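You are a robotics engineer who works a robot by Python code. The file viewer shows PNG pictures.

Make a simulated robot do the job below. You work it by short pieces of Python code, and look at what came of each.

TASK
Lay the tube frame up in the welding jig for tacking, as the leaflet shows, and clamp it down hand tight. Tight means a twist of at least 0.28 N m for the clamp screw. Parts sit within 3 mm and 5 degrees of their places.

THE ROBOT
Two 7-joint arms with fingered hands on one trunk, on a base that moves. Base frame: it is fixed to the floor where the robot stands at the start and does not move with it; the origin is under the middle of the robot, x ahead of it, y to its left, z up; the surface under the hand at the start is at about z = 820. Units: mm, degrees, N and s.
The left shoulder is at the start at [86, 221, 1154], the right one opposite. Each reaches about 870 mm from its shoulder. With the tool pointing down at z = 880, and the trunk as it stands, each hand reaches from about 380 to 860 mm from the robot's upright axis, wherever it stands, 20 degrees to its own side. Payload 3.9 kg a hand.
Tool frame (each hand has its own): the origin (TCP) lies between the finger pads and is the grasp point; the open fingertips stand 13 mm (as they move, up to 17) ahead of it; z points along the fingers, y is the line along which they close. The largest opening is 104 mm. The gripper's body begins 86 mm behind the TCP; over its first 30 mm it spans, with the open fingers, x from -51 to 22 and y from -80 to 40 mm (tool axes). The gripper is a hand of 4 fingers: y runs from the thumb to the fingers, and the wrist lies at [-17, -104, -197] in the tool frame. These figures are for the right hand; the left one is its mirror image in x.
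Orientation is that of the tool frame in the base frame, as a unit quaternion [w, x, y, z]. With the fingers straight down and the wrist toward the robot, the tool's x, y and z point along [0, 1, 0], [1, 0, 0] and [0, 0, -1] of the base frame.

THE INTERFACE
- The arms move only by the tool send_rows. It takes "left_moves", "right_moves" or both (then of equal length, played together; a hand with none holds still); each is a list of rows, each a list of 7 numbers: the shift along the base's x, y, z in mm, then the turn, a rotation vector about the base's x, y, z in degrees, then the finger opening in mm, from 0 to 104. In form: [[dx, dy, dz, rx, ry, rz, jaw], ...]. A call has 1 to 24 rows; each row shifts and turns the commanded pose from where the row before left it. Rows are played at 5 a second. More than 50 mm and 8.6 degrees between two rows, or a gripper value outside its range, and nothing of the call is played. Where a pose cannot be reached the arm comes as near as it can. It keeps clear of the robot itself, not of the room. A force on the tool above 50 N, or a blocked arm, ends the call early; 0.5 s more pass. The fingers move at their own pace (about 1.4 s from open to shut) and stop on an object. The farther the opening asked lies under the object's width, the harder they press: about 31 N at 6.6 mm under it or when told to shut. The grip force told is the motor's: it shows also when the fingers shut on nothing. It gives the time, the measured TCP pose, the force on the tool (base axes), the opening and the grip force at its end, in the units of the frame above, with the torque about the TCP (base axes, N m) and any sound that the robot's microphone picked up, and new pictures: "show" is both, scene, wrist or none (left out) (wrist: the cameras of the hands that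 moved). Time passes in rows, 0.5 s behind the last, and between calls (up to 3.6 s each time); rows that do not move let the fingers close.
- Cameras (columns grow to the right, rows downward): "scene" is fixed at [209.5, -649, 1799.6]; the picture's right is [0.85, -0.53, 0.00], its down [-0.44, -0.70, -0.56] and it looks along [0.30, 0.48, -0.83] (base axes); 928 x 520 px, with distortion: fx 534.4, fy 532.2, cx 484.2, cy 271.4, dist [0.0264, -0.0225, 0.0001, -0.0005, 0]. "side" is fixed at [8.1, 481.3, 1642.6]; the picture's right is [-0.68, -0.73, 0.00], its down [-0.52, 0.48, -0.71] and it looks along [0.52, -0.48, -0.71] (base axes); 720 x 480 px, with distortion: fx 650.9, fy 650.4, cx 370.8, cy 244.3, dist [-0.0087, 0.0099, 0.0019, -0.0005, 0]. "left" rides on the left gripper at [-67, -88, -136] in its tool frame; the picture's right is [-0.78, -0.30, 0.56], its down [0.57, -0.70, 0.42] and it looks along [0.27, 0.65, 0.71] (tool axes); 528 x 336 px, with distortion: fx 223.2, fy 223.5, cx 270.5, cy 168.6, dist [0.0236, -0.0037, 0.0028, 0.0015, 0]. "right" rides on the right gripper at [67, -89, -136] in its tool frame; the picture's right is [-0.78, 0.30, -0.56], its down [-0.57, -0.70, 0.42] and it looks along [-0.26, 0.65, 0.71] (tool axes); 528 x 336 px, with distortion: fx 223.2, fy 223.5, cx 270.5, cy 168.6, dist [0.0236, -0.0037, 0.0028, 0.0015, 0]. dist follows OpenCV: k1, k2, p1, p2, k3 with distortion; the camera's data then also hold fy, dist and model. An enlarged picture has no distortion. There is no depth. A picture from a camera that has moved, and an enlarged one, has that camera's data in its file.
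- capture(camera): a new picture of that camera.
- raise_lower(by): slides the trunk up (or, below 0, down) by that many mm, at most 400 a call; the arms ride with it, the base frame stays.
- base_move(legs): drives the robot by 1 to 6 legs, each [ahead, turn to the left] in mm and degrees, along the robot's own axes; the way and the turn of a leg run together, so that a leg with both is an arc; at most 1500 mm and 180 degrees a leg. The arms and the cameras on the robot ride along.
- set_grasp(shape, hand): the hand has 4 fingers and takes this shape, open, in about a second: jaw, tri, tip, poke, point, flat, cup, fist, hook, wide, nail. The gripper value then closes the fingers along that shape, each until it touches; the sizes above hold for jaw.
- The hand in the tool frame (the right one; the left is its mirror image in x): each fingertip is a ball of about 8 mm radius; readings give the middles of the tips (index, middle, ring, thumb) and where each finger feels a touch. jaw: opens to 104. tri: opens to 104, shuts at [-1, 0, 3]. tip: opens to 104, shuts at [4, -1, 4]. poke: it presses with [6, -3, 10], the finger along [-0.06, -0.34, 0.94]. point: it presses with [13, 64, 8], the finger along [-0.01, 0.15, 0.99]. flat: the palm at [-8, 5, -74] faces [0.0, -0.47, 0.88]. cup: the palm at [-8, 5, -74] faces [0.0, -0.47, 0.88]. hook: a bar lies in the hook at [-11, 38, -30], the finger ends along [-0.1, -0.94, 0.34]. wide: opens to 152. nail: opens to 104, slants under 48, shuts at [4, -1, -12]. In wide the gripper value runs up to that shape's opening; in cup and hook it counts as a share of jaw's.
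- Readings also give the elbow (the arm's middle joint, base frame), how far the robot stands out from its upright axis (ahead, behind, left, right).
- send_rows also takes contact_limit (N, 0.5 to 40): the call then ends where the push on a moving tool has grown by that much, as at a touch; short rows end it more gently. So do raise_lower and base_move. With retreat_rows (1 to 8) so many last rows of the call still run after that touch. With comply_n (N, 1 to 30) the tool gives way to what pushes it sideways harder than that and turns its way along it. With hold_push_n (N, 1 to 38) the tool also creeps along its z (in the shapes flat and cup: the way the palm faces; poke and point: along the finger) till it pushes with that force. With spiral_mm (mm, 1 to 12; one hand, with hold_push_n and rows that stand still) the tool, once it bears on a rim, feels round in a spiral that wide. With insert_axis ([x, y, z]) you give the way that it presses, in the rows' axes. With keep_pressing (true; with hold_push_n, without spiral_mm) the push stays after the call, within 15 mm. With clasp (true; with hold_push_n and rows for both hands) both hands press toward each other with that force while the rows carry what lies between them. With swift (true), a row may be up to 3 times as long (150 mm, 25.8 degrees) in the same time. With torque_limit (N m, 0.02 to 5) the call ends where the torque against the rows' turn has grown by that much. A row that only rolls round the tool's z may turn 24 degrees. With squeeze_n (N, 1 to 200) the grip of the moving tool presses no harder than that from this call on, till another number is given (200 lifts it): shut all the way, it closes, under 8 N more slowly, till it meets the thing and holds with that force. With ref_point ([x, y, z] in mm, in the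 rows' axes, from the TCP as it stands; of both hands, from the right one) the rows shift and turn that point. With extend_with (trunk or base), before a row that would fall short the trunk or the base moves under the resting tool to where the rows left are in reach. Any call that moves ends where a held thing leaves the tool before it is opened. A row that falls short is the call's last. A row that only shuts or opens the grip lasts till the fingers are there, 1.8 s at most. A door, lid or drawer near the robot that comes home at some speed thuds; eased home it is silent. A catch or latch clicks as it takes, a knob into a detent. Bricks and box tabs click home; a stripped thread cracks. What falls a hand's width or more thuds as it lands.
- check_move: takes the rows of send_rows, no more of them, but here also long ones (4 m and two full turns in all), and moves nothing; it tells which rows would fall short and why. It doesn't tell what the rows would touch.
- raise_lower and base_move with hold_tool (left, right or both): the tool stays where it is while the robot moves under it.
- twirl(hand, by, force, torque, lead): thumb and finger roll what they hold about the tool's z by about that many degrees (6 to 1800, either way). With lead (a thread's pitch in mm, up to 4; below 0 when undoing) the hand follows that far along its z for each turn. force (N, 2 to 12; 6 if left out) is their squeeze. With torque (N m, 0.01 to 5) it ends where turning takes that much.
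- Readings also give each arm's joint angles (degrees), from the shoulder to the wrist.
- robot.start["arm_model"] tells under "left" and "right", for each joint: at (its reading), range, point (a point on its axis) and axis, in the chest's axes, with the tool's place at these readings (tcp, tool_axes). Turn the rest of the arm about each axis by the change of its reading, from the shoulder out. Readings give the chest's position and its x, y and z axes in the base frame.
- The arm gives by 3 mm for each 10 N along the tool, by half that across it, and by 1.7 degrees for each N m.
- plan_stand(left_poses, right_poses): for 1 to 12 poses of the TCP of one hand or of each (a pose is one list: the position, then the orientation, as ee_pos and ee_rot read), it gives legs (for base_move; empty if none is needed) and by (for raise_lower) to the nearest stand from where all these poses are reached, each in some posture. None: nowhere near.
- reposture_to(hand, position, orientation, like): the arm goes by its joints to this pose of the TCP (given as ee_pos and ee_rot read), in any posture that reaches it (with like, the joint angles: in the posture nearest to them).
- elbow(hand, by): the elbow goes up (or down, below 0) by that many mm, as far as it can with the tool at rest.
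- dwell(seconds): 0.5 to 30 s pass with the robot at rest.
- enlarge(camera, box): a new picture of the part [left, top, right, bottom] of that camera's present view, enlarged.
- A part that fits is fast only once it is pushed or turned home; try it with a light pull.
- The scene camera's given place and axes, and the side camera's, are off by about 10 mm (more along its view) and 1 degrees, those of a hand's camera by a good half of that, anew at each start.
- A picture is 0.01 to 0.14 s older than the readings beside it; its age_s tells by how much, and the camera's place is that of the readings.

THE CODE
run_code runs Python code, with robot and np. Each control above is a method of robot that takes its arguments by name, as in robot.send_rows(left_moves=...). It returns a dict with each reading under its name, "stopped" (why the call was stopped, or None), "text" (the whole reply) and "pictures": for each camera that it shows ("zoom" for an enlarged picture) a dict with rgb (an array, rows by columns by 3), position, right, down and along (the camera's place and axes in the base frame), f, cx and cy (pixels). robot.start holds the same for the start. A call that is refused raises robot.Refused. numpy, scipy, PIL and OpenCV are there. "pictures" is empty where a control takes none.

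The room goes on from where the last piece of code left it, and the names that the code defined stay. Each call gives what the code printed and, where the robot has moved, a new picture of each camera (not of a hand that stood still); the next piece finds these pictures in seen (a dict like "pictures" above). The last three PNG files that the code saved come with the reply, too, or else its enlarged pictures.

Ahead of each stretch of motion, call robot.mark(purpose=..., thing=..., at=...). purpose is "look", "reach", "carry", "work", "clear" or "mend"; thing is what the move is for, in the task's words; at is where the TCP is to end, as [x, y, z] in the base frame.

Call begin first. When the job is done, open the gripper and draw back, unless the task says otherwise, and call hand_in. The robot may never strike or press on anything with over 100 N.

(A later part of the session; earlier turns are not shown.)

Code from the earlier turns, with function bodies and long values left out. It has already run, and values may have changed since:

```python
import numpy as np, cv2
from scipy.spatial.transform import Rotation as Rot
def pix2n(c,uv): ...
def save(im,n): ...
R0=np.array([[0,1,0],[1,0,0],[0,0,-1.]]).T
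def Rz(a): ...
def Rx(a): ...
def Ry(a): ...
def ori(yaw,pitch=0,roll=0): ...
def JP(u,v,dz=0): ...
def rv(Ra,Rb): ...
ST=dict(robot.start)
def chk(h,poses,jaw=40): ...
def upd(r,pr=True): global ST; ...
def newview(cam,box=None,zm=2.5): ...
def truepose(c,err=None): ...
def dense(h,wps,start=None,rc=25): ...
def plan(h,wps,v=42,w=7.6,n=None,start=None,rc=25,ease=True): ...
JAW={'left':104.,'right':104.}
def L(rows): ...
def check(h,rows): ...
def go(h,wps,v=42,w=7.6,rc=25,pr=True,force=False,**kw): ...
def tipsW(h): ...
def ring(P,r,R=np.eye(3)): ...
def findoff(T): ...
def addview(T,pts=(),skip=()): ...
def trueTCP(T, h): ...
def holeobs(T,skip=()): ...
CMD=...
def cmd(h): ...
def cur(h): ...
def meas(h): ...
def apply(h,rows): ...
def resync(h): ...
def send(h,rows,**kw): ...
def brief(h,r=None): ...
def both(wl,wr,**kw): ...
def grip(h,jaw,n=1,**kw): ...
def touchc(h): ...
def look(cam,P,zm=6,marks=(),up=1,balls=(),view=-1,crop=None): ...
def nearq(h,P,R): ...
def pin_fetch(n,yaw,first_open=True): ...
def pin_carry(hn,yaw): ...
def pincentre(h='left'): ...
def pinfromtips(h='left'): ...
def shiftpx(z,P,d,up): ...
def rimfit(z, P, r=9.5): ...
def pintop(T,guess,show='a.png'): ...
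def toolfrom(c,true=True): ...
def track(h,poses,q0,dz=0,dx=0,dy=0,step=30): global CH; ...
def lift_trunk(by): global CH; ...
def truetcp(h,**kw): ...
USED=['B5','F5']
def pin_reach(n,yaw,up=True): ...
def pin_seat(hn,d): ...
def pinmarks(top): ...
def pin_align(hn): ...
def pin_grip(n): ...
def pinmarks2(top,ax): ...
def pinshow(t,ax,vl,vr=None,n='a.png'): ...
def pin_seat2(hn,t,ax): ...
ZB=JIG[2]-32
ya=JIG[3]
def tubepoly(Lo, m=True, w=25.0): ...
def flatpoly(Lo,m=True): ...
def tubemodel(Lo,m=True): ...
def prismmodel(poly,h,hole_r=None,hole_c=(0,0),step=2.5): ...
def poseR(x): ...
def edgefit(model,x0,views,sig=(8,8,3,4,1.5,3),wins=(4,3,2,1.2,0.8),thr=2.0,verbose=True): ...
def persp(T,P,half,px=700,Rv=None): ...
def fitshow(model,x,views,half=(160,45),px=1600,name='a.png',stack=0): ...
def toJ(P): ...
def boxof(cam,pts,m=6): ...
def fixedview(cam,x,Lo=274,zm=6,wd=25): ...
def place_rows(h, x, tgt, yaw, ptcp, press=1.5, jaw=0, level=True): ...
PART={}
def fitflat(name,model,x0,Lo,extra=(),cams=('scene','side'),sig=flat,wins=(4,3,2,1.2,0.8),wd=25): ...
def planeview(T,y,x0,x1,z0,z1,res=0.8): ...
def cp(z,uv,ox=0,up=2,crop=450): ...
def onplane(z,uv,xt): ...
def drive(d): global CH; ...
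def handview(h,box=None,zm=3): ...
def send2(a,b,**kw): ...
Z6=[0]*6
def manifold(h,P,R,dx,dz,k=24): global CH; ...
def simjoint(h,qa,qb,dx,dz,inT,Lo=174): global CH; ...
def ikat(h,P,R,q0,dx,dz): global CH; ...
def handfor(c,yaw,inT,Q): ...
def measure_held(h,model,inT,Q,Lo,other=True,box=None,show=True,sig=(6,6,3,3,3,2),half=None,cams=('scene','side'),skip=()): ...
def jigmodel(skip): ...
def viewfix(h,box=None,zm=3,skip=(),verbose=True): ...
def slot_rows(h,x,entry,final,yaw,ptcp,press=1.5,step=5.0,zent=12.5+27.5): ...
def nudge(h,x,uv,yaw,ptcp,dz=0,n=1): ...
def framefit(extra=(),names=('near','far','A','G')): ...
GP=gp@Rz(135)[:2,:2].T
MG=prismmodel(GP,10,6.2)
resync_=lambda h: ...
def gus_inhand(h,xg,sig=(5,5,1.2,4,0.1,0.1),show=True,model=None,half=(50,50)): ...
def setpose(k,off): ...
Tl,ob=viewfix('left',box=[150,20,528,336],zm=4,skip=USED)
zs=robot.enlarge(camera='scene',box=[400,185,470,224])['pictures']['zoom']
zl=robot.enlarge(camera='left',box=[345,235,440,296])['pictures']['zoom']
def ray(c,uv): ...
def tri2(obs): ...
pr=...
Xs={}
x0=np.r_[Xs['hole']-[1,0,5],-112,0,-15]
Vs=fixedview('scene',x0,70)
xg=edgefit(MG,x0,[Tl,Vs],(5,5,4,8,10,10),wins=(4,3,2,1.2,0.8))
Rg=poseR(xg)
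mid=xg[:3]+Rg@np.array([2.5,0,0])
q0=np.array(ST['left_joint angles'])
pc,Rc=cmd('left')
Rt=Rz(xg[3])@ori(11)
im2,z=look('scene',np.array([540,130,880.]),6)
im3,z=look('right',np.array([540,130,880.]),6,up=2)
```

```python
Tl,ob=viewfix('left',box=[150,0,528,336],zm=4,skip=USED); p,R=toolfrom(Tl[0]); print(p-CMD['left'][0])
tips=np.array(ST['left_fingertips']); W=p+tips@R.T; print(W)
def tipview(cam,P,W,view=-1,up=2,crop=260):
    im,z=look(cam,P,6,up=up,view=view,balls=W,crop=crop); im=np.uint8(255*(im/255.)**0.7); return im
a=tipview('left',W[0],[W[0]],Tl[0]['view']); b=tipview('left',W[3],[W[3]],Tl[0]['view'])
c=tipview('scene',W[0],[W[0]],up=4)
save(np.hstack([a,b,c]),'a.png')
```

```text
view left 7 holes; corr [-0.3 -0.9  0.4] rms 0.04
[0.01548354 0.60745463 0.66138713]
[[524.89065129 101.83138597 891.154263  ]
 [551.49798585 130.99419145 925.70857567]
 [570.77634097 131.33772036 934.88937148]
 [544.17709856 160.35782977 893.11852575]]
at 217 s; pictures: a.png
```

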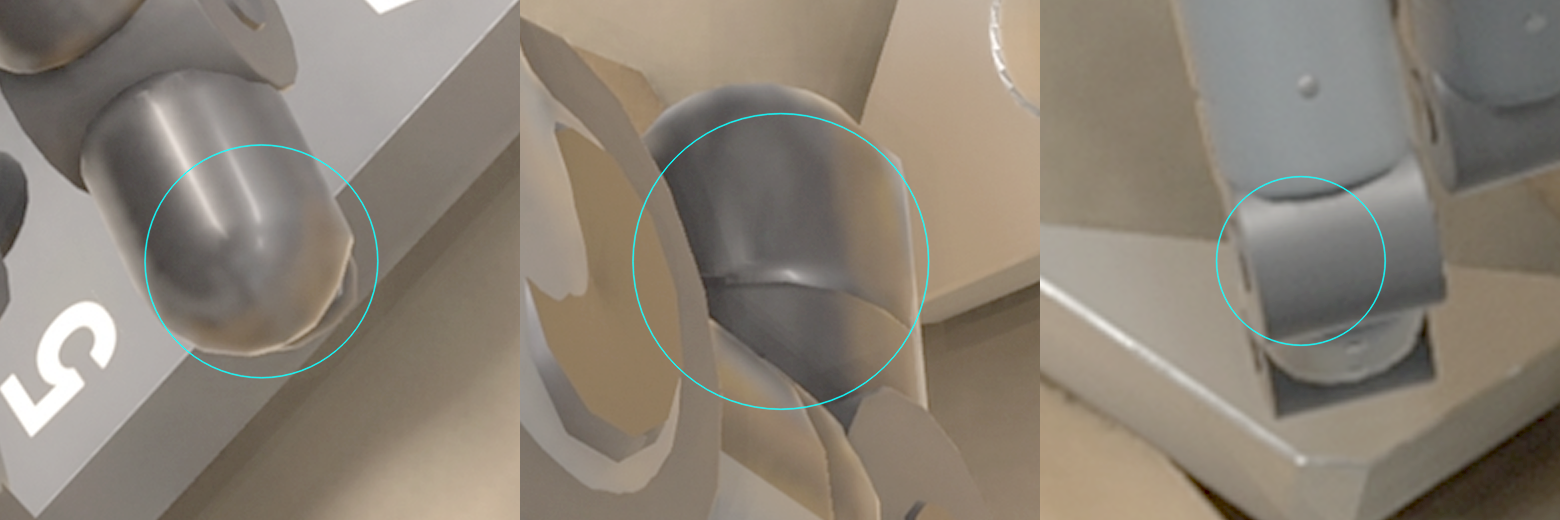

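```python
r=upd(robot.set_grasp(shape='tip',hand='left')); JAW['left']=104.
def pinchpose(h,Pi,Pt,ti,tt,roll=0):
    # tool pose putting the index/thumb line along Pt->Pi with the midpoints together, hand as upright as can be
    a=np.array(Pi)-Pt; a/=np.linalg.norm(a); b=np.array(ti,float)-tt; b/=np.linalg.norm(b)
    def fr(a,z):
        z=z-a*(z@a); z/=np.linalg.norm(z); return np.c_[a,z,np.cross(a,z)]
    R=Rot.from_rotvec(a*np.radians(roll)).as_matrix()@fr(a,np.array([0,0,-1.]))@fr(b,np.array([0,0,1.])).T
    return (np.array(Pi)+Pt)/2-R@((np.array(ti)+tt)/2),R
Pi=xg[:3]+Rg@[26.6,0.7,2]; Pt=xg[:3]+Rg@[-21.6,0.7,-0.3]
Pg,Rp=pinchpose('left',Pi,Pt,[-9.6,23.5,3.8],[-0.2,-24.3,3.0]); print(Pg,Rot.from_matrix(Rp@R0.T).as_euler('ZYX',degrees=True))
r=go('left',[(Pg+[0,0,17],Rp,42)])
Tl,ob=viewfix('left',box=[150,0,528,336],zm=4,skip=USED); p,R=toolfrom(Tl[0]); print(p-CMD['left'][0])
rr=robot.capture(camera='left'); print({k:v for k,v in rr.items() if 'finger' in k})
tips=np.array(ST['left_fingertips']); print(tips)
W=p+tips@R.T
xg2=edgefit(MG,xg,[Tl],(2,2,1,3,2,2))
print('tips in gusset frame',np.round((W[[0,3]]-xg2[:3])@poseR(xg2),1))
a=tipview('left',W[0],[W[0]],Tl[0]['view']); b=tipview('left',W[3],[W[3]],Tl[0]['view']); c=tipview('scene',W[0],[W[0]],up=3)
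save(np.hstack([a,b,c]),'a.png')
```

```text
[541.95006789 130.10697517 840.45397112] [-98.06631283 -12.0703974   -2.41013741]
left t219.4 [542.9 129.7 857.8] m-c [ 0.9 -0.4  0.3] [-0.1 -0.3 -0.4] ypr [-98.5 -12.1  -2.1] F [-0.1, 0.3, 0.5] T [-0.02, 0.01, -0.01] gap 35.7 gf 0.1 q [ 58  70 -82 108 133 -43 -81] elb [ 361  455 1225] | stop: None
view left 10 holes; corr [-0.5 -0.5 -0.5]
[ 0.31370732 -0.7827948  -0.57150852]
{}
[[ -8.6  18.4   1.7]
 [ 10.5  -2.7 -47.6]
 [ 30.2  -6.8 -55.6]
 [ -0.9 -18.3   1.1]]
fit [ 537.48  131.82  834.84 -110.4    -7.96  -17.24] sd [0.14 0.47 0.52 0.24 0.37 0.34] inl 75 / 78
tips in gusset frame [[ 23.6  -5.7  20.8]
 [-13.9  -5.   18.6]]
at 220 s; pictures: scene, left, side, a.png
```

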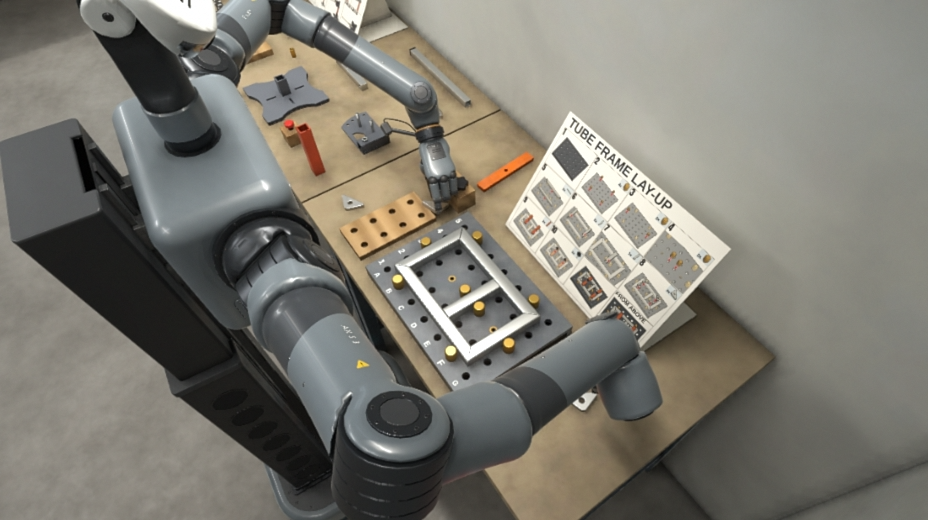

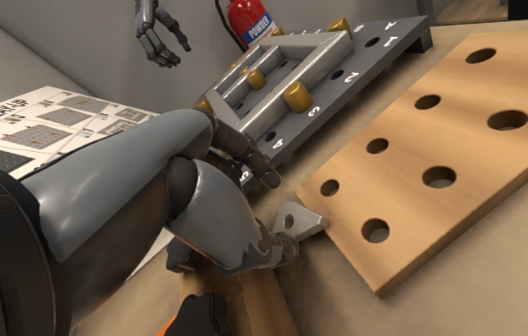

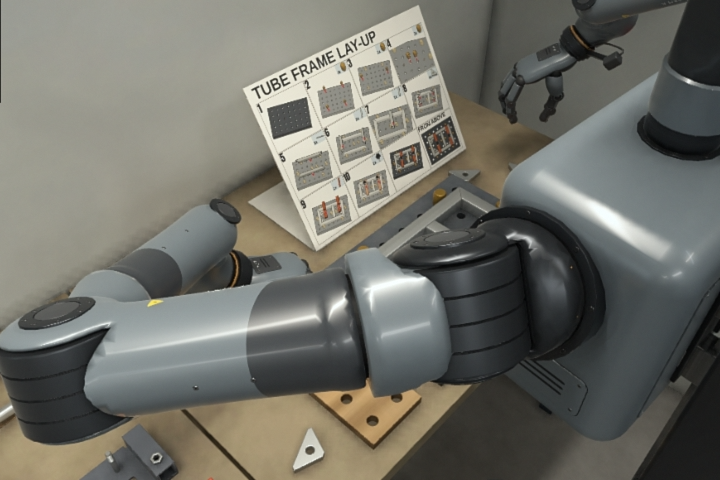

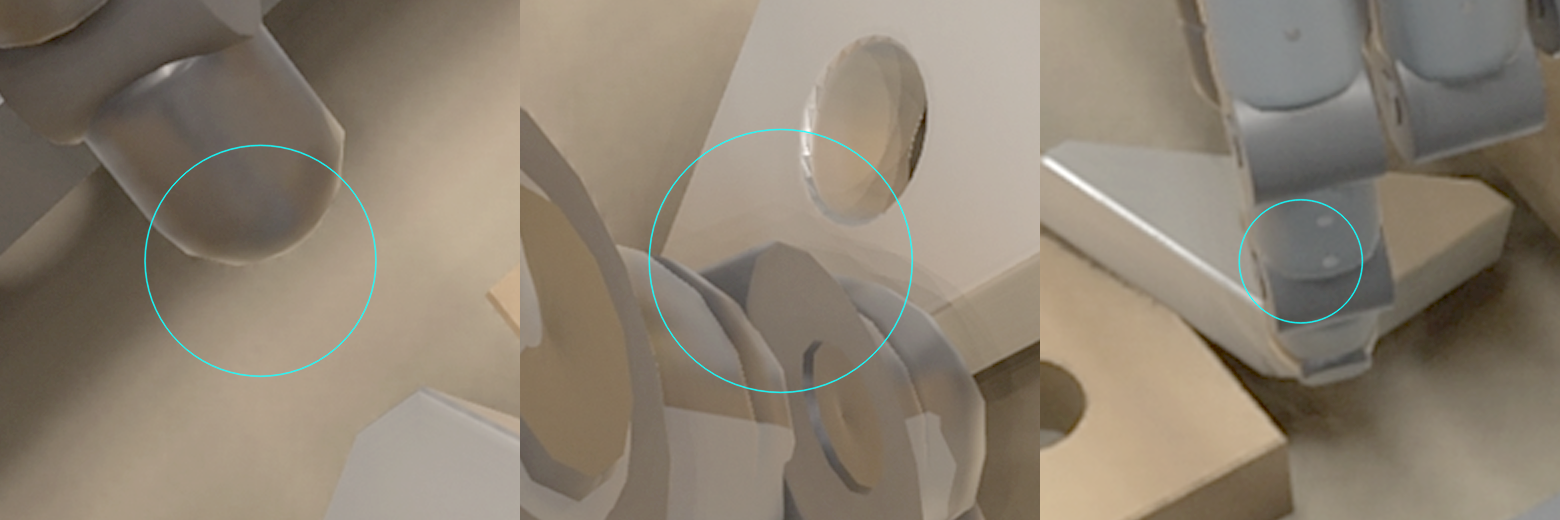

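```python
r=upd(robot.dwell(seconds=0.5)); brief('left'); tips=np.array(ST['left_fingertips']); print(tips, ST.get('left_mean force'))
Tl,ob=viewfix('left',box=[150,0,528,336],zm=4,skip=USED); p,R=toolfrom(Tl[0]); print(p-CMD['left'][0], rv(CMD['left'][1],R))
W=p+tips@R.T
Vs=fixedview('scene',xg,70)
xg2=edgefit(MG,xg,[Tl,Vs],(2,2,1,3,2,2))
print('tips in gusset frame',np.round((W[[0,3]]-[0,0,17]-xg2[:3])@poseR(xg2),1))
a=tipview('left',W[0],[W[0]],Tl[0]['view']); b=tipview('left',W[3],[W[3]],Tl[0]['view']); c=tipview('scene',W[0],[W[0]],up=3)
save(np.hstack([a,b,c]),'a.png')
```

```text
left t220.5 [542.8 129.6 857.9] m-c [ 0.8 -0.5  0.4] [-0.1 -0.3 -0.4] ypr [-98.5 -12.1  -2.1] F [0.5, 0.3, -0.4] T [-0.02, 0.02, 0.0] gap 38.9 gf 0.1 q [ 58  70 -82 108 133 -43 -81] elb [ 363  454 1224] | stop: None
[[ -8.9  28.5   4.3]
 [ 11.5  -1.8 -45.9]
 [ 30.4  -7.5 -53.8]
 [ -0.1 -30.1   2.9]] [-0.51, -0.1, 0.1]
view left 11 holes; corr [-0.6 -0.4 -0.3]
[ 0.18121261 -0.76035879 -0.34242965] [-0.11620779 -0.27108595 -0.23203119]
fit [ 536.97  133.05  836.3  -110.19   -7.73  -17.3 ] sd [0.05 0.04 0.05 0.16 0.19 0.14] inl 132 / 156
tips in gusset frame [[ 32.2   2.5   2.5]
 [-26.9   0.5  -1.7]]
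at 220 s; pictures: scene, side, a.png
```

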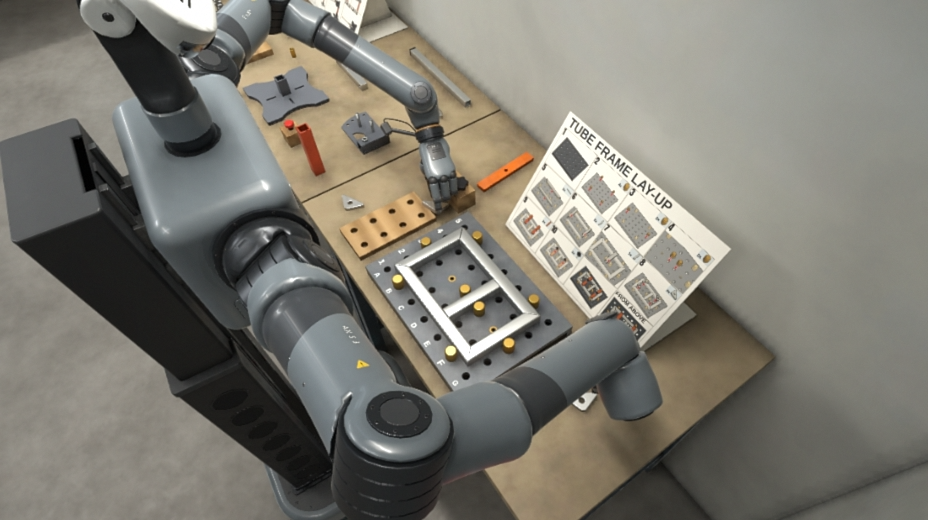

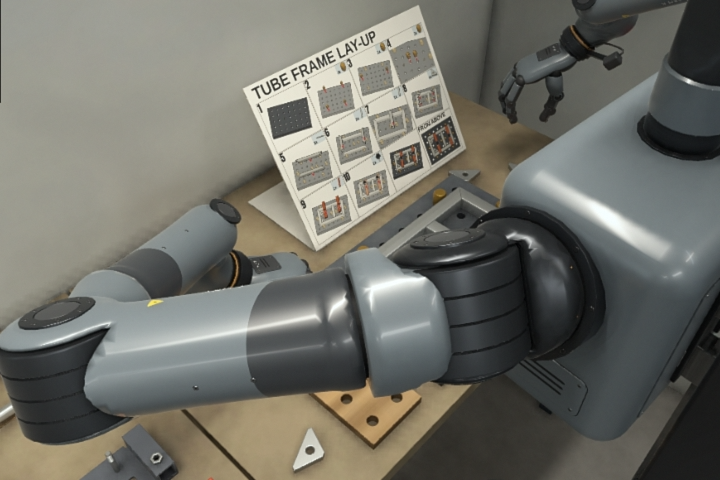

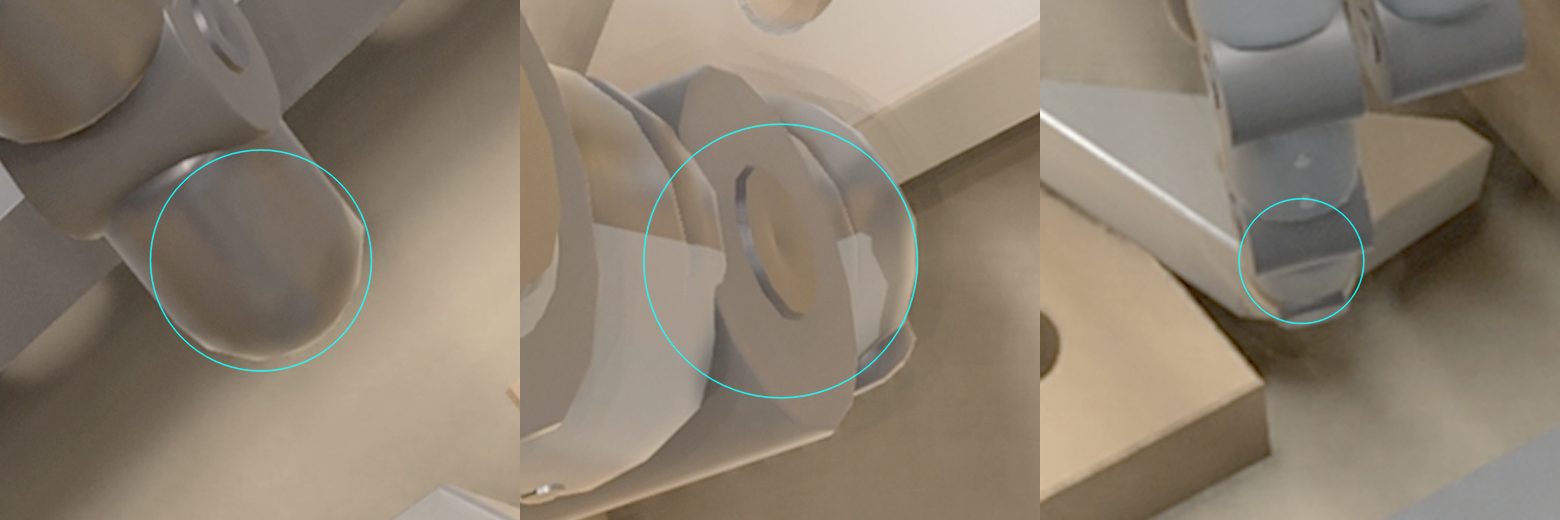

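```python
d=np.array([-0.5,0.2,-17.4])
r=send('left',[[*(d/3),0,0,0,42]]*3,contact_limit=2.5); brief('left')
if not r['stopped']:
    r=send('left',[Z6+[0]]*2,squeeze_n=8); brief('left'); print(ST['left_fingertips'],ST.get('left_touch'))
    print(r['text'][:200])
```

```text
left t221.9 [541.5 129.4 844.5] m-c [0. 0. 0.] [0. 0. 0.] ypr [-98.4 -12.1  -2. ] F [-0.6, -0.5, 0.2] T [0.0, -0.05, 0.0] gap 38.9 gf 0.2 q [ 57  69 -82 106 132 -42 -82] elb [ 364  451 1215] | stop: stopped in row 3 (left hand): the force on the tool changed by as much as was asked; the commanded pose now lies on the row's line, as far along as the tool got
at 222 s; pictures: scene, left, side
```

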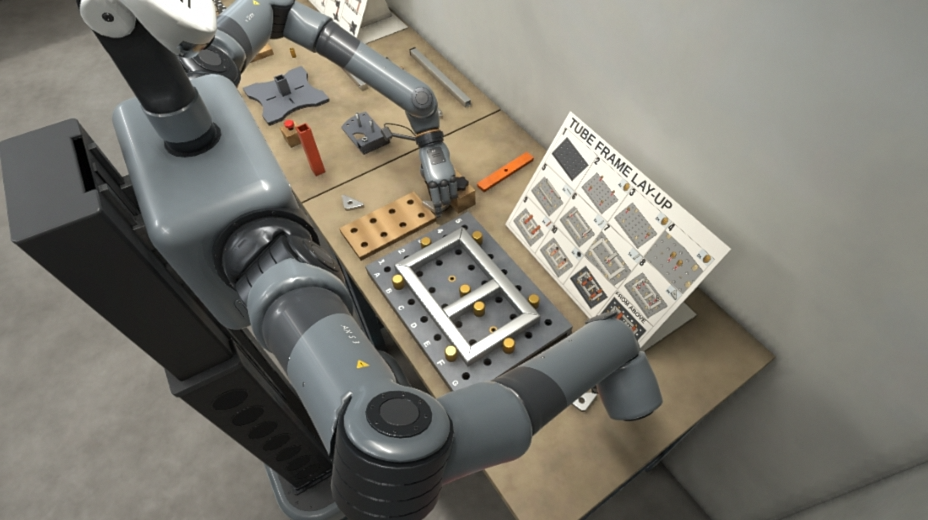

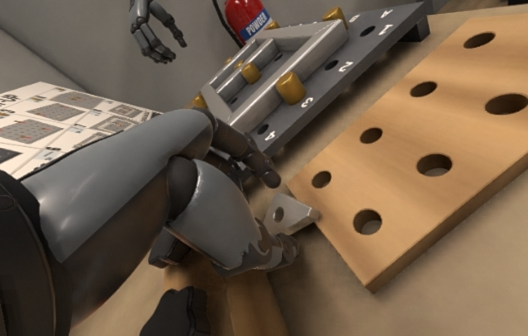

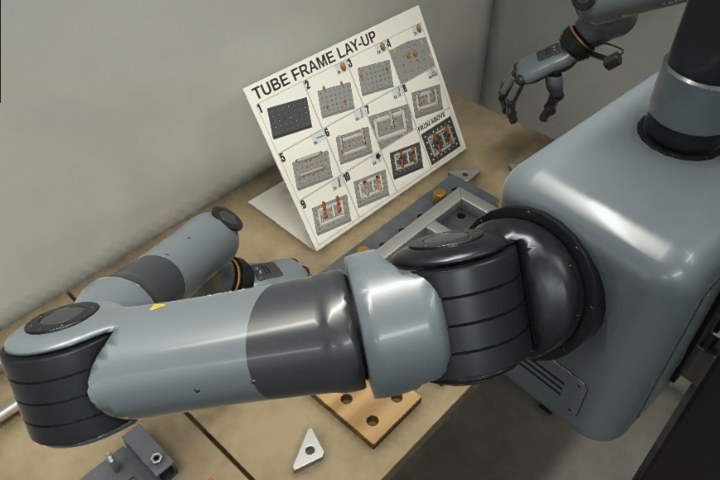

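```python
print(r['text']); tips=np.array(ST['left_fingertips'])
Tl,ob=viewfix('left',box=[150,0,528,336],zm=4,skip=USED); p,R=toolfrom(Tl[0]); print(p-CMD['left'][0], rv(CMD['left'][1],R))
W=p+tips@R.T; print(np.round(W,1))
Vs=fixedview('scene',xg,70)
xg2=edgefit(MG,xg,[Tl,Vs],(2,2,1,3,2,2))
print('tips in gusset frame',np.round((W[[0,3]]-xg2[:3])@poseR(xg2),1))
im2,z=look('scene',np.array([560,130,860.]),6,up=2,crop=400); save(im2,'a.png')
z=robot.enlarge(camera='left',box=[120,150,400,328])['pictures']['zoom']; save(np.uint8(255*(cv2.resize(z['rgb'],None,fx=2,fy=2)/255.)**0.55),'b.png')
```

```text
time_s: 221.9
left_ee_pos: [541.5, 129.4, 844.5]
left_ee_rot: [0.104, 0.991, -0.075, -0.025]
left_ft_force: [-0.6, -0.5, 0.2]
left_wrist_torque: [0.0, -0.05, 0.0]
left_finger_gap: 38.9
left_grasp_force: 0.2
left_shape: tip
left_fingertips: [[-8.9, 28.5, 4.3], [11.5, -1.8, -45.9], [30.4, -7.5, -53.8], [-0.1, -30.1, 2.9]]
left_touch: [-, -, [31.8, -4.1, -30.0], -]
left_joint angles: [56.8, 69.1, -82.2, 106.5, 132.4, -42.4, -81.9]
left_elbow: [364.4, 451.3, 1214.7]
right_ee_pos: [558.7, -429.6, 952.9]
right_ee_rot: [0.0, 0.394, 0.919, 0.002]
right_ft_force: [0.0, -0.2, 0.2]
right_wrist_torque: [0.02, -0.01, -0.02]
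right_finger_gap: 38.5
right_grasp_force: 0.2
right_shape: jaw
right_fingertips: [[8.5, 28.8, 3.5], [-10.8, 28.0, 4.1], [-31.9, 27.9, 1.1], [0.0, -28.8, 3.7]]
right_joint angles: [27.2, 111.6, -52.0, 112.2, 138.1, -32.9, -57.0]
right_elbow: [201.8, -498.2, 1342.1]
left joints allow a turn about the tool's z of: [150.0, -30.0]
trunk travel left (down, up): [-699.0, 241.0]
robot x, y, heading: [108.4, -0.1, -0.1]
stands out: [527.0, 235.0, 526.0, 568.0]
chest position: [105.6, -0.3, 1246.3]
chest axes: [[1.0, -0.0006, 0.0001], [0.0006, 1.0, 0.0001], [-0.0001, -0.0001, 1.0]]
stopped in row 3 (left hand): the force on the tool changed by as much as was asked; the commanded pose now lies on the row's line, as far along as the tool got
view left 7 holes; corr [ 0.  -0.4  0.3]
[-0.21606978 -0.15941797 -0.36586939] [0.06286411 0.0070857  0.05602119]
[[528.1 102.2 846.2]
 [555.9 138.5 888.2]
 [575.9 142.7 894.1]
 [545.3 157.8 835. ]]
fit [ 537.12  133.08  836.4  -109.75   -7.37  -17.1 ] sd [0.05 0.04 0.05 0.16 0.21 0.14] inl 123 / 141
tips in gusset frame [[ 33.1   0.3   5.9]
 [-26.   -1.2   1.7]]
at 222 s; pictures: a.png, b.png
```

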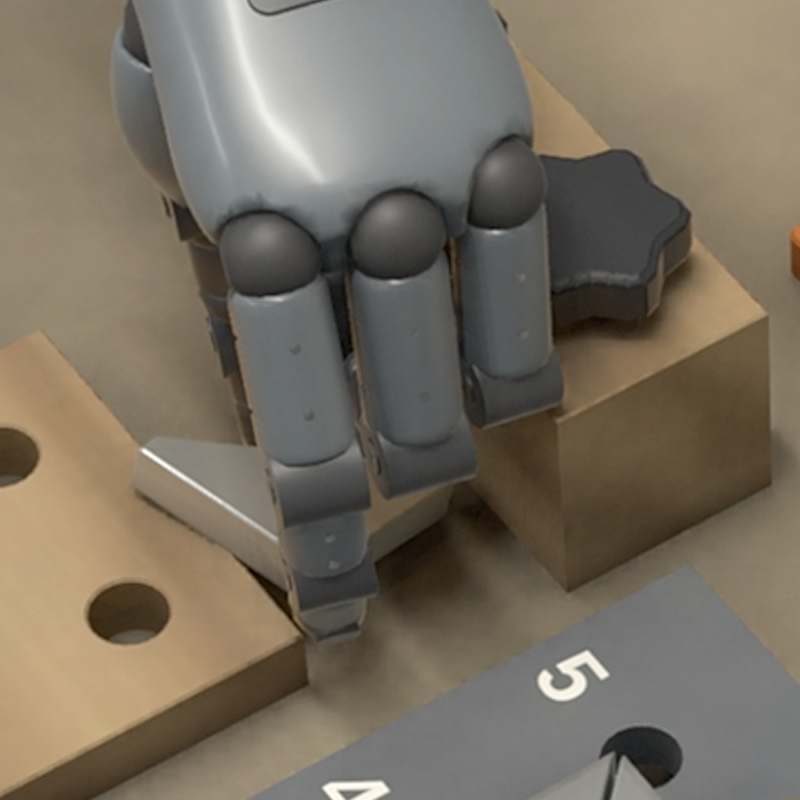

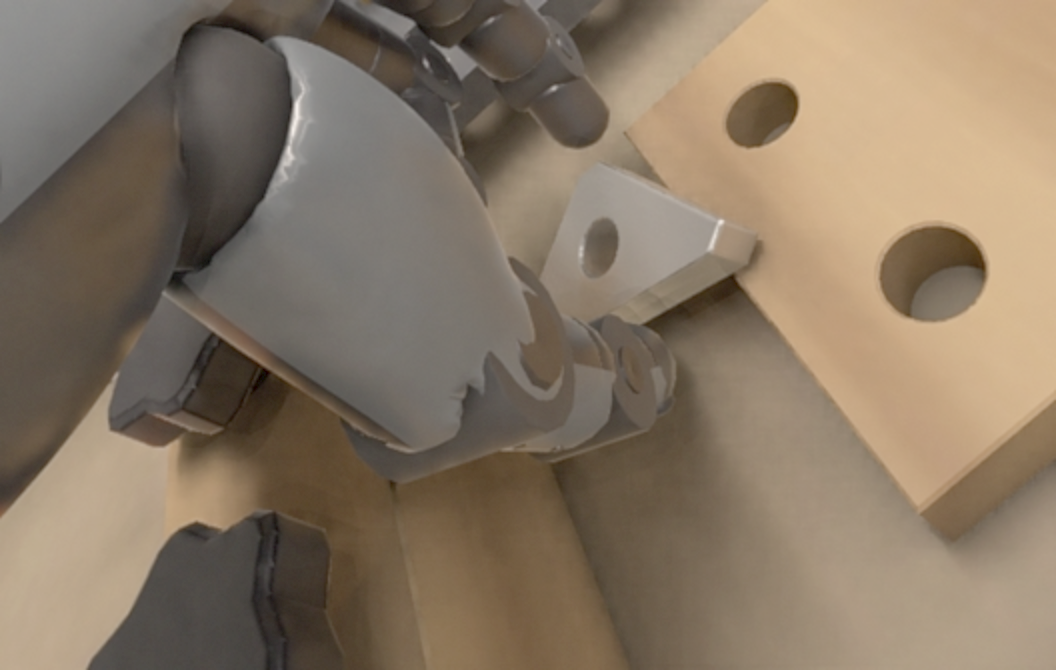

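```python
Rg=poseR(xg2)
Pi=xg2[:3]+Rg@[26.8,0.8,1.8]; Pt=xg2[:3]+Rg@[-21.8,0.8,-0.8]
for ro in (11,-11):
    Pg,Rp=pinchpose('left',Pi,Pt,[-8.9,23.5,4.2],[-0.1,-24.6,3.0],ro); print(ro,np.round(Pg,1),np.round(Pg+Rp@[31.8,-4.1,-30],1))
best=max((11,-11),key=lambda ro:(lambda a:(a[0]+a[1]@[31.8,-4.1,-30])[2])(pinchpose('left',Pi,Pt,[-8.9,23.5,4.2],[-0.1,-24.6,3.0],ro)))
Pg,Rp=pinchpose('left',Pi,Pt,[-8.9,23.5,4.2],[-0.1,-24.6,3.0],best)
Pg=Pg-(p-CMD['left'][0])
r=go('left',[(Pg,Rp,42)],w=5,contact_limit=3)
tips=np.array(ST['left_fingertips'])
Tl,ob=viewfix('left',box=[150,0,528,336],zm=4,skip=USED); p,R=toolfrom(Tl[0]); W=p+tips@R.T
xg3=edgefit(MG,xg2,[Tl,fixedview('scene',xg,70)],(2,2,1,3,2,2))
print('tips in gusset frame',np.round((W[[0,3]]-xg3[:3])@poseR(xg3),1), ST.get('left_touch'))
z=robot.enlarge(camera='left',box=[200,150,380,265])['pictures']['zoom']; save(np.uint8(255*(cv2.resize(z['rgb'],None,fx=2,fy=2)/255.)**0.55),'b.png')
```

```text
11 [541.1 130.3 841.2] [569.4 138.2 873.8]
-11 [542.3 129.6 839.5] [580.7 131.8 860.6]
left t223.1 [540.7 132.5 841.8] m-c [-0.6  2.   0.2] [-0.2  0.2 -0.1] ypr [-98.7 -13.7   8.6] F [-0.3, 0.7, -0.7] T [0.02, 0.01, 0.04] gap 41.1 gf 0.0 q [ 51  74 -80 113 131 -32 -90] elb [ 342  472 1214] | stop: None
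view left 11 holes; corr [ 1.4 -1.5  0.2]
fit [ 536.79  133.13  836.57 -110.45   -8.66  -16.79] sd [0.06 0.05 0.05 0.2  0.23 0.18] inl 115 / 142
tips in gusset frame [[ 30.6   1.6   1.8]
 [-28.5  -1.1  -1.5]] [None, None, [31.8, -4.1, -30.0], None]
at 223 s; pictures: scene, left, side, b.png
```

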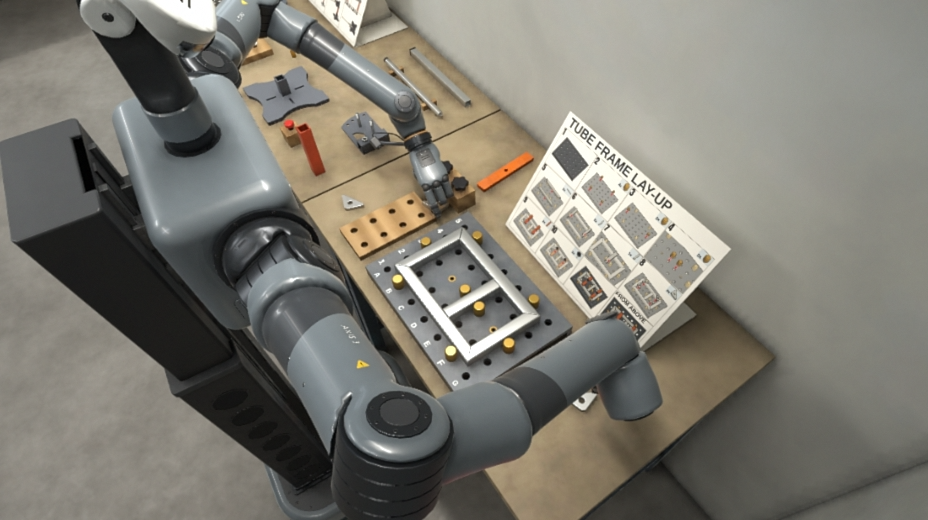

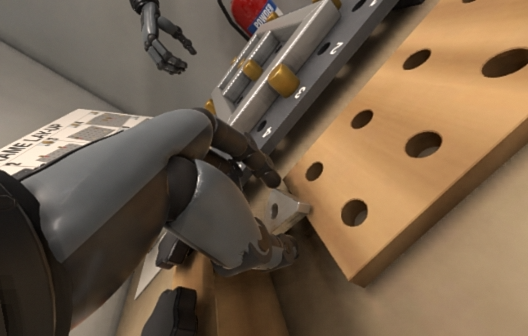

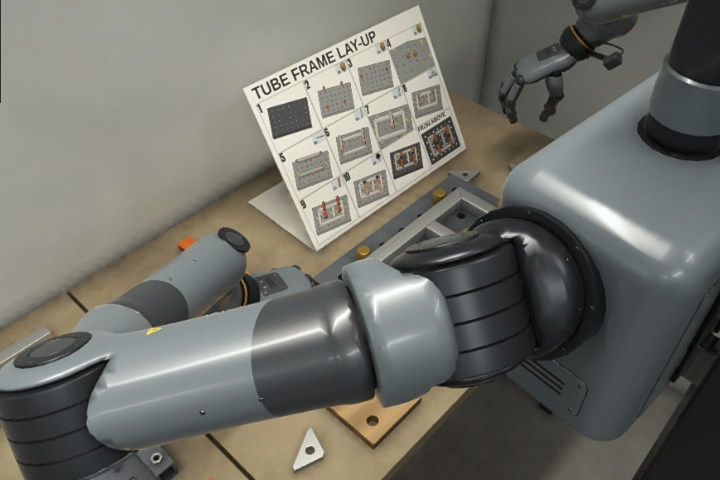

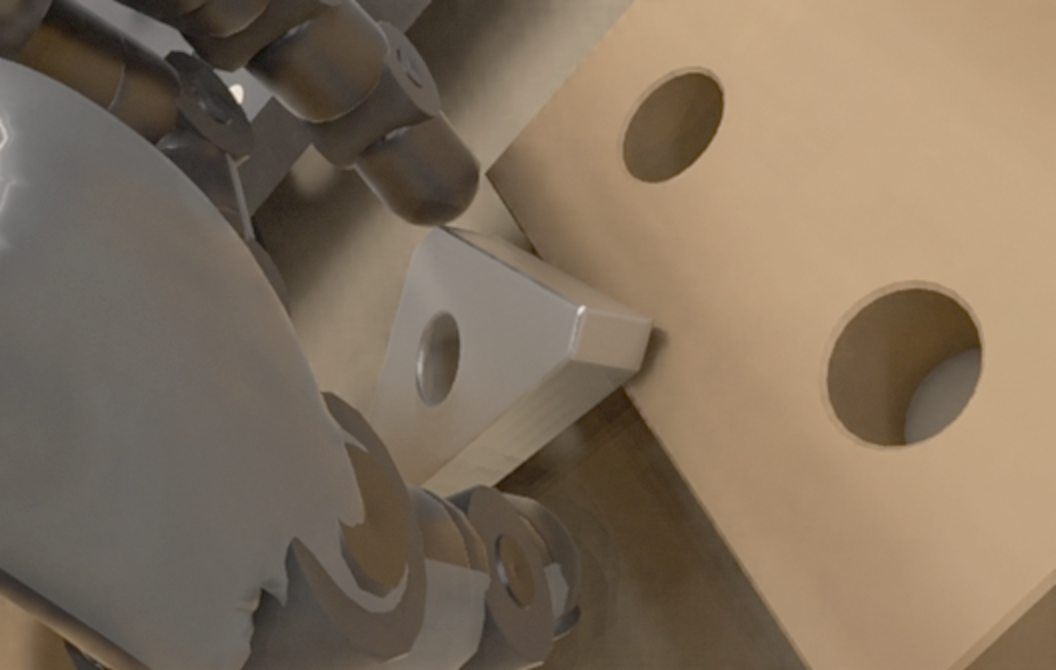

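```python
d=Rg@[1.2,0,-0.3]
r=send('left',[[*d,0,0,0,36],Z6+[0],Z6+[0]],squeeze_n=8); brief('left'); print(ST['left_fingertips'],[l for l in r['text'].split('\n') if 'touch' in l])
r=send('left',[[-0.5,0,5,0,0,0,0],[-1,0,10,0,0,0,0],[-1,0,10,0,0,0,0]]); brief('left'); print(ST['left_fingertips'],[l for l in r['text'].split('\n') if 'touch' in l])
Tl,ob=viewfix('left',box=[150,0,528,336],zm=4,skip=USED); p,R=toolfrom(Tl[0]); W=p+np.array(ST['left_fingertips'])@R.T
x0=xg3+[-2.5,0,25,0,0,0]
xh=edgefit(MG,x0,[Tl,fixedview('scene',x0,70)],(4,4,4,8,8,12))
print('tips in gusset frame',np.round((W[[0,3]]-xh[:3])@poseR(xh),1))
fitshow(MG,xh,[Tl,fixedview('scene',x0,70)],(50,50),600,stack=1)
```

```text
left t224.7 [540.5 129.5 840.7] m-c [-0.3  0.1 -0.8] [-0.3  0.3 -0.1] ypr [-98.7 -13.8   8.5] F [-0.1, 0.2, 0.2] T [0.02, 0.0, 0.02] gap 29.6 gf 8.3 q [ 51  74 -80 113 131 -32 -89] elb [ 340  468 1213] | stop: None
[[-8.8, 19.6, 4.3], [10.2, -2.4, -52.2], [30.4, -7.0, -60.9], [0.3, -23.7, 1.8]] ['left_touch: [[-6.3, 14.3, 4.1], -, -, [-0.7, -17.7, 2.7]]']
left t225.7 [538.1 128.2 867.3] m-c [-0.2 -1.2  0.8] [-0.3  0.2 -0.1] ypr [-98.7 -13.8   8.6] F [0.0, -0.2, -0.1] T [0.01, -0.01, -0.02] gap 29.4 gf 8.3 q [ 53  77 -79 117 130 -32 -86] elb [ 332  472 1228] | stop: None
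[[-8.8, 19.6, 4.3], [10.8, -2.0, -57.1], [29.8, -3.0, -63.8], [0.3, -23.7, 1.8]] ['left_touch: [[-7.4, 15.4, 4.2], -, -, [-0.6, -17.7, 3.5]]']
view left 6 holes; corr [ 0.3 -0.3 -0.1]
fit [ 534.57  131.49  861.97 -111.78   -7.31  -17.04] sd [0.06 0.05 0.05 0.22 0.22 0.16] inl 120 / 138
tips in gusset frame [[ 23.3   1.2   0.9]
 [-21.    0.1  -0.4]]
at 226 s; pictures: scene, left, side, a.png
```

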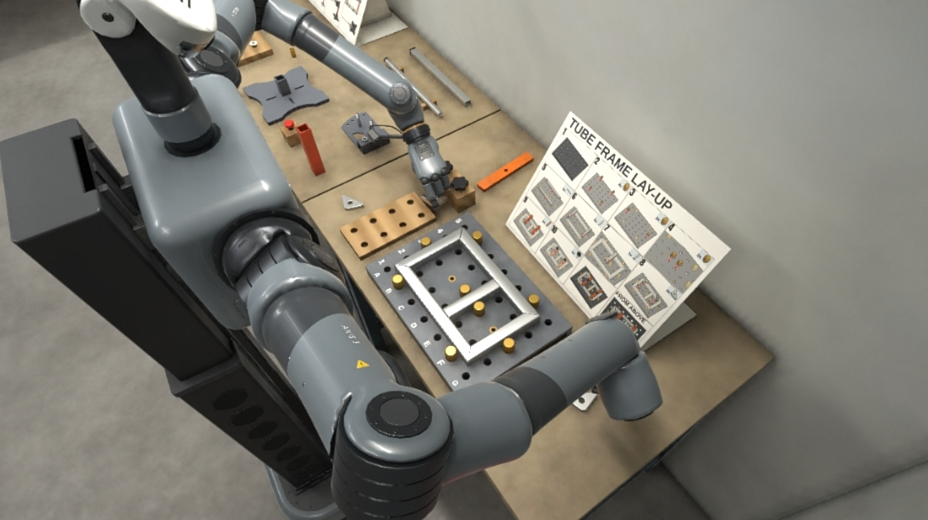

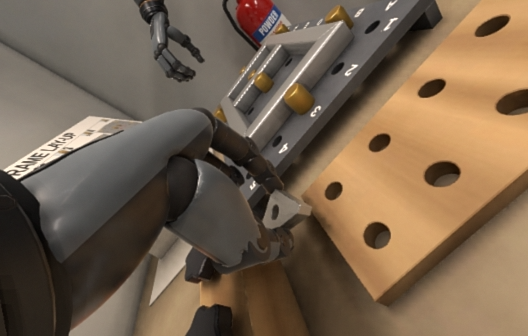

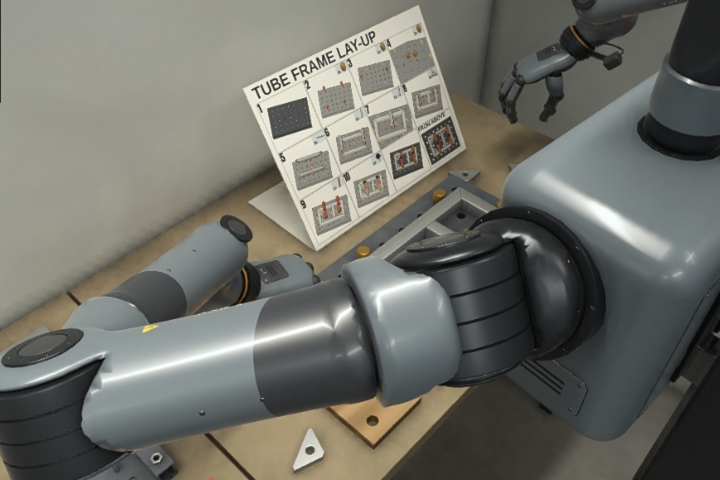

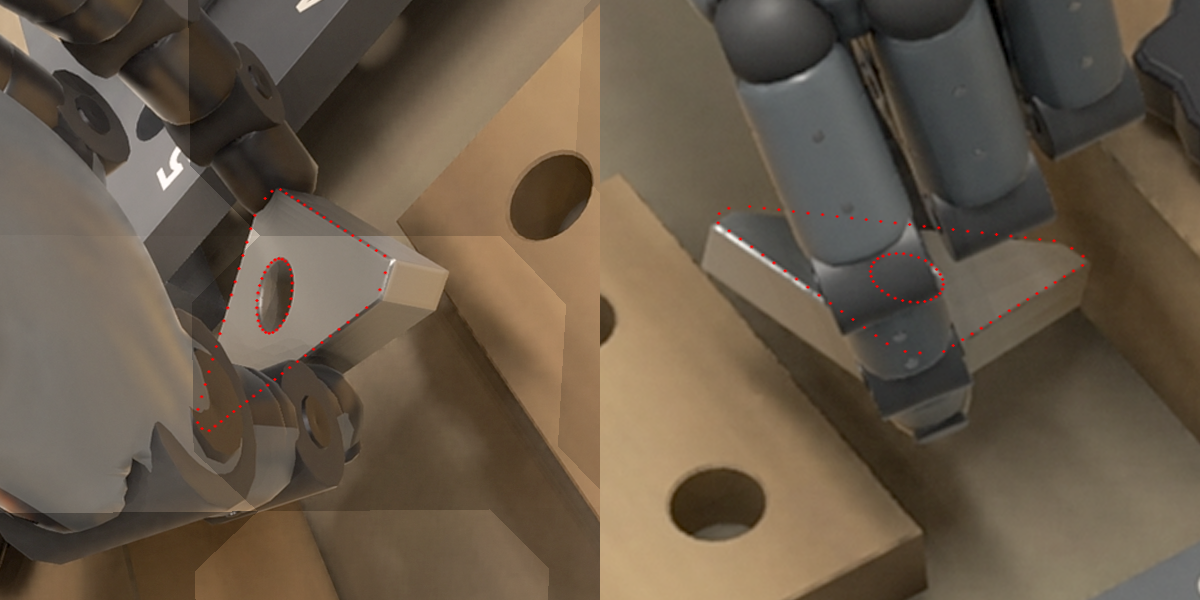

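```python
inG=R.T@(xh[:3]-p); QG=R.T@poseR(xh); print(inG)
def handfor2(c,yaw,inT,Q,roll=0,pitch=0):
    R=Rz(yaw)@Ry(pitch)@Rx(roll)@Q.T; return np.array(c)-R@inT,R
uv=setpose('NL',[23,-26]); Ph,Rh=handfor2(JP(*uv,9),ya+135,inG,QG,roll=-10); print(Ph,Rot.from_matrix(Rh@R0.T).as_euler('ZYX',degrees=True))
p0,Rc=cmd('left')
robot.mark(purpose='carry',thing='gusset for the near-left corner',at=[float(v) for v in Ph])
wps=[(p0+[-10,-8,42],Rz(-12)@Rc,0),(Ph+[8,14,48],Rz(12)@Rh,0),(Ph+[0,0,24],Rh,0)]
print(len(plan('left',wps)),chk('left',[(w[0],w[1]) for w in wps]+[(Ph,Rh)],0)['text'])
r=go('left',wps); print(ST['left_fingertips'],[l for l in r['text'].split('\n') if 'touch' in l])
x,p,R=measure_held('left',MG,inG,QG,70,other=True,half=(60,45),sig=(4,4,3,5,5,10))
W=p+np.array(ST['left_fingertips'])@R.T; print('tips in gusset frame',np.round((W[[0,3]]-x[:3])@poseR(x),1))
```

```text
[-4.66065958 -3.28920394  2.91269536]
[436.50826728 -59.22795246 866.42966394] [151.38629141  -8.14189276  17.12934012]
16 every row is in reach
left fingertips at the last pose, as now bent (base frame): [[422.0, -43.0, 863.0], [449.0, -59.0, 923.0], [444.0, -75.0, 935.0], [457.0, -71.0, 861.0]]
left t229.3 [436.5 -59.3 890.3] m-c [-0.  -0.1 -0.1] [ 0.3 -0.1  0.3] ypr [151.7  -8.2  16.8] F [-0.1, -0.1, -1.4] T [0.0, 0.0, -0.01] gap 29.6 gf 8.7 q [  72   21  -82   92  120  -94 -130] elb [ 477  237 1180] | stop: None
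[[-8.8, 19.6, 4.3], [10.8, -2.0, -57.1], [29.8, -3.0, -63.8], [0.7, -23.7, 3.0]] ['left_touch: [[-7.1, 15.0, 3.4], -, -, [-1.8, -18.4, 3.3]]']
view left 10 holes; corr [-0.2 -0.5 -0.2]
view right 3 holes; corr [ 0.9 -0.7 -0.5]
fit [ 4.4112e+02 -5.7260e+01  8.8397e+02  1.4129e+02 -5.3000e-01 -1.0320e+01] sd [0.05 0.04 0.05 0.14 0.23 0.17] inl 132 / 173
in jig [-23.85  69.85  31.12] yaw-ya 136.91 true-cmd [ 0.7 -0.5 -1.4] in tool [-5.2 -3.   3.4]
tips in gusset frame [[ 22.9   0.8   1.3]
 [-21.4   1.8  -0.4]]
at 229 s; pictures: scene, left, side
```

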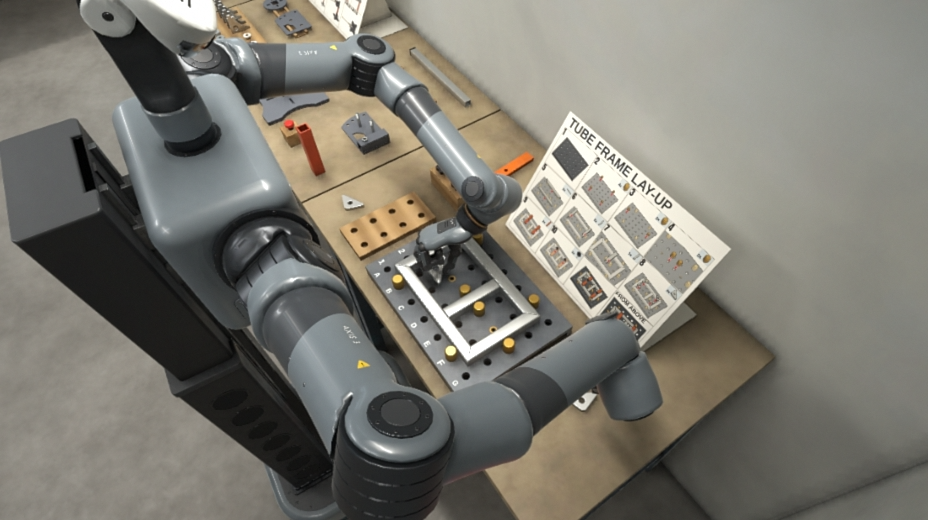

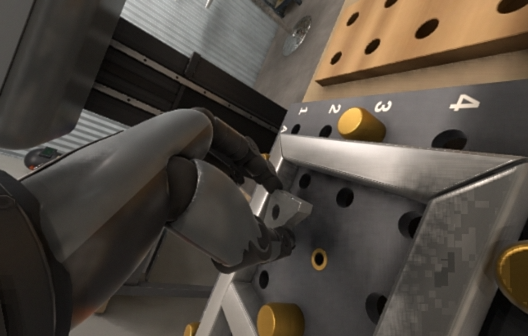

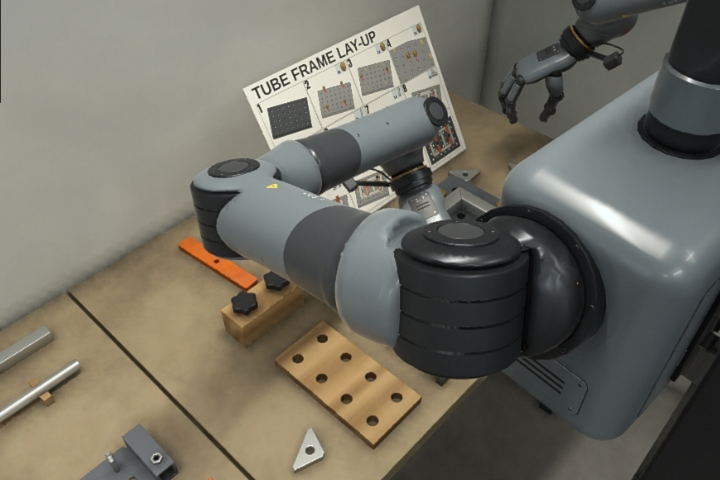

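```python
r=send('left',[[0,0,-9,0,0,-1.0,0],[0,0,-7,0,0,-0.6,0],[0,0,-4,0,0,0,0],[0,0,-2,0,0,0,0]],contact_limit=2.5); brief('left'); print([l for l in r['text'].split('\n') if 'touch' in l])
Tl,ob=viewfix('left',box=[150,0,528,336],zm=4,skip=USED); p,R=toolfrom(Tl[0]); W=p+np.array(ST['left_fingertips'])@R.T; print([np.round(toJ(w),1) for w in W])
x0=x.copy(); x0[2]+=p[2]-889; x0[5]=-6
xh=edgefit(MG,x0,[Tl,fixedview('scene',x0,70)],(3,3,3,4,4,8)); print(np.round(toJ(xh),1),xh[3]-ya)
```

```text
left t231.2 [435.6 -59.  869.7] m-c [0. 0. 0.] [0. 0. 0.] ypr [149.9  -8.3  16.8] F [-0.8, 0.8, -0.4] T [-0.06, 0.0, -0.01] gap 29.4 gf 8.2 q [  72   19  -84   89  118  -94 -133] elb [ 471  225 1170] | stop: stopped in row 4 (left hand): the force on the tool changed by as much as was asked; the commanded pose now lies on the row's line, as far along as the tool got
['left_touch: [[-6.6, 15.7, 3.7], -, -, [-0.8, -17.4, 3.1]]']
view left 9 holes; corr [-0.3 -0.3 -0.4]
[array([-41.7,  85.3,  11.9]), array([-15.8,  66.5,  72.8]), array([-22.7,  51.6,  84.5]), array([-9.1, 54.5, 10.8])]
fit [ 4.4104e+02 -5.8510e+01  8.6371e+02  1.3916e+02  7.6000e-01 -8.3500e+00] sd [0.06 0.05 0.05 0.14 0.32 0.21] inl 110 / 144
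[-24.   68.6  10.9] 134.7772977701057
at 231 s; pictures: scene, left, side, 1367_zoom.png, 1368_zoom.png, 1369_zoom.png
```

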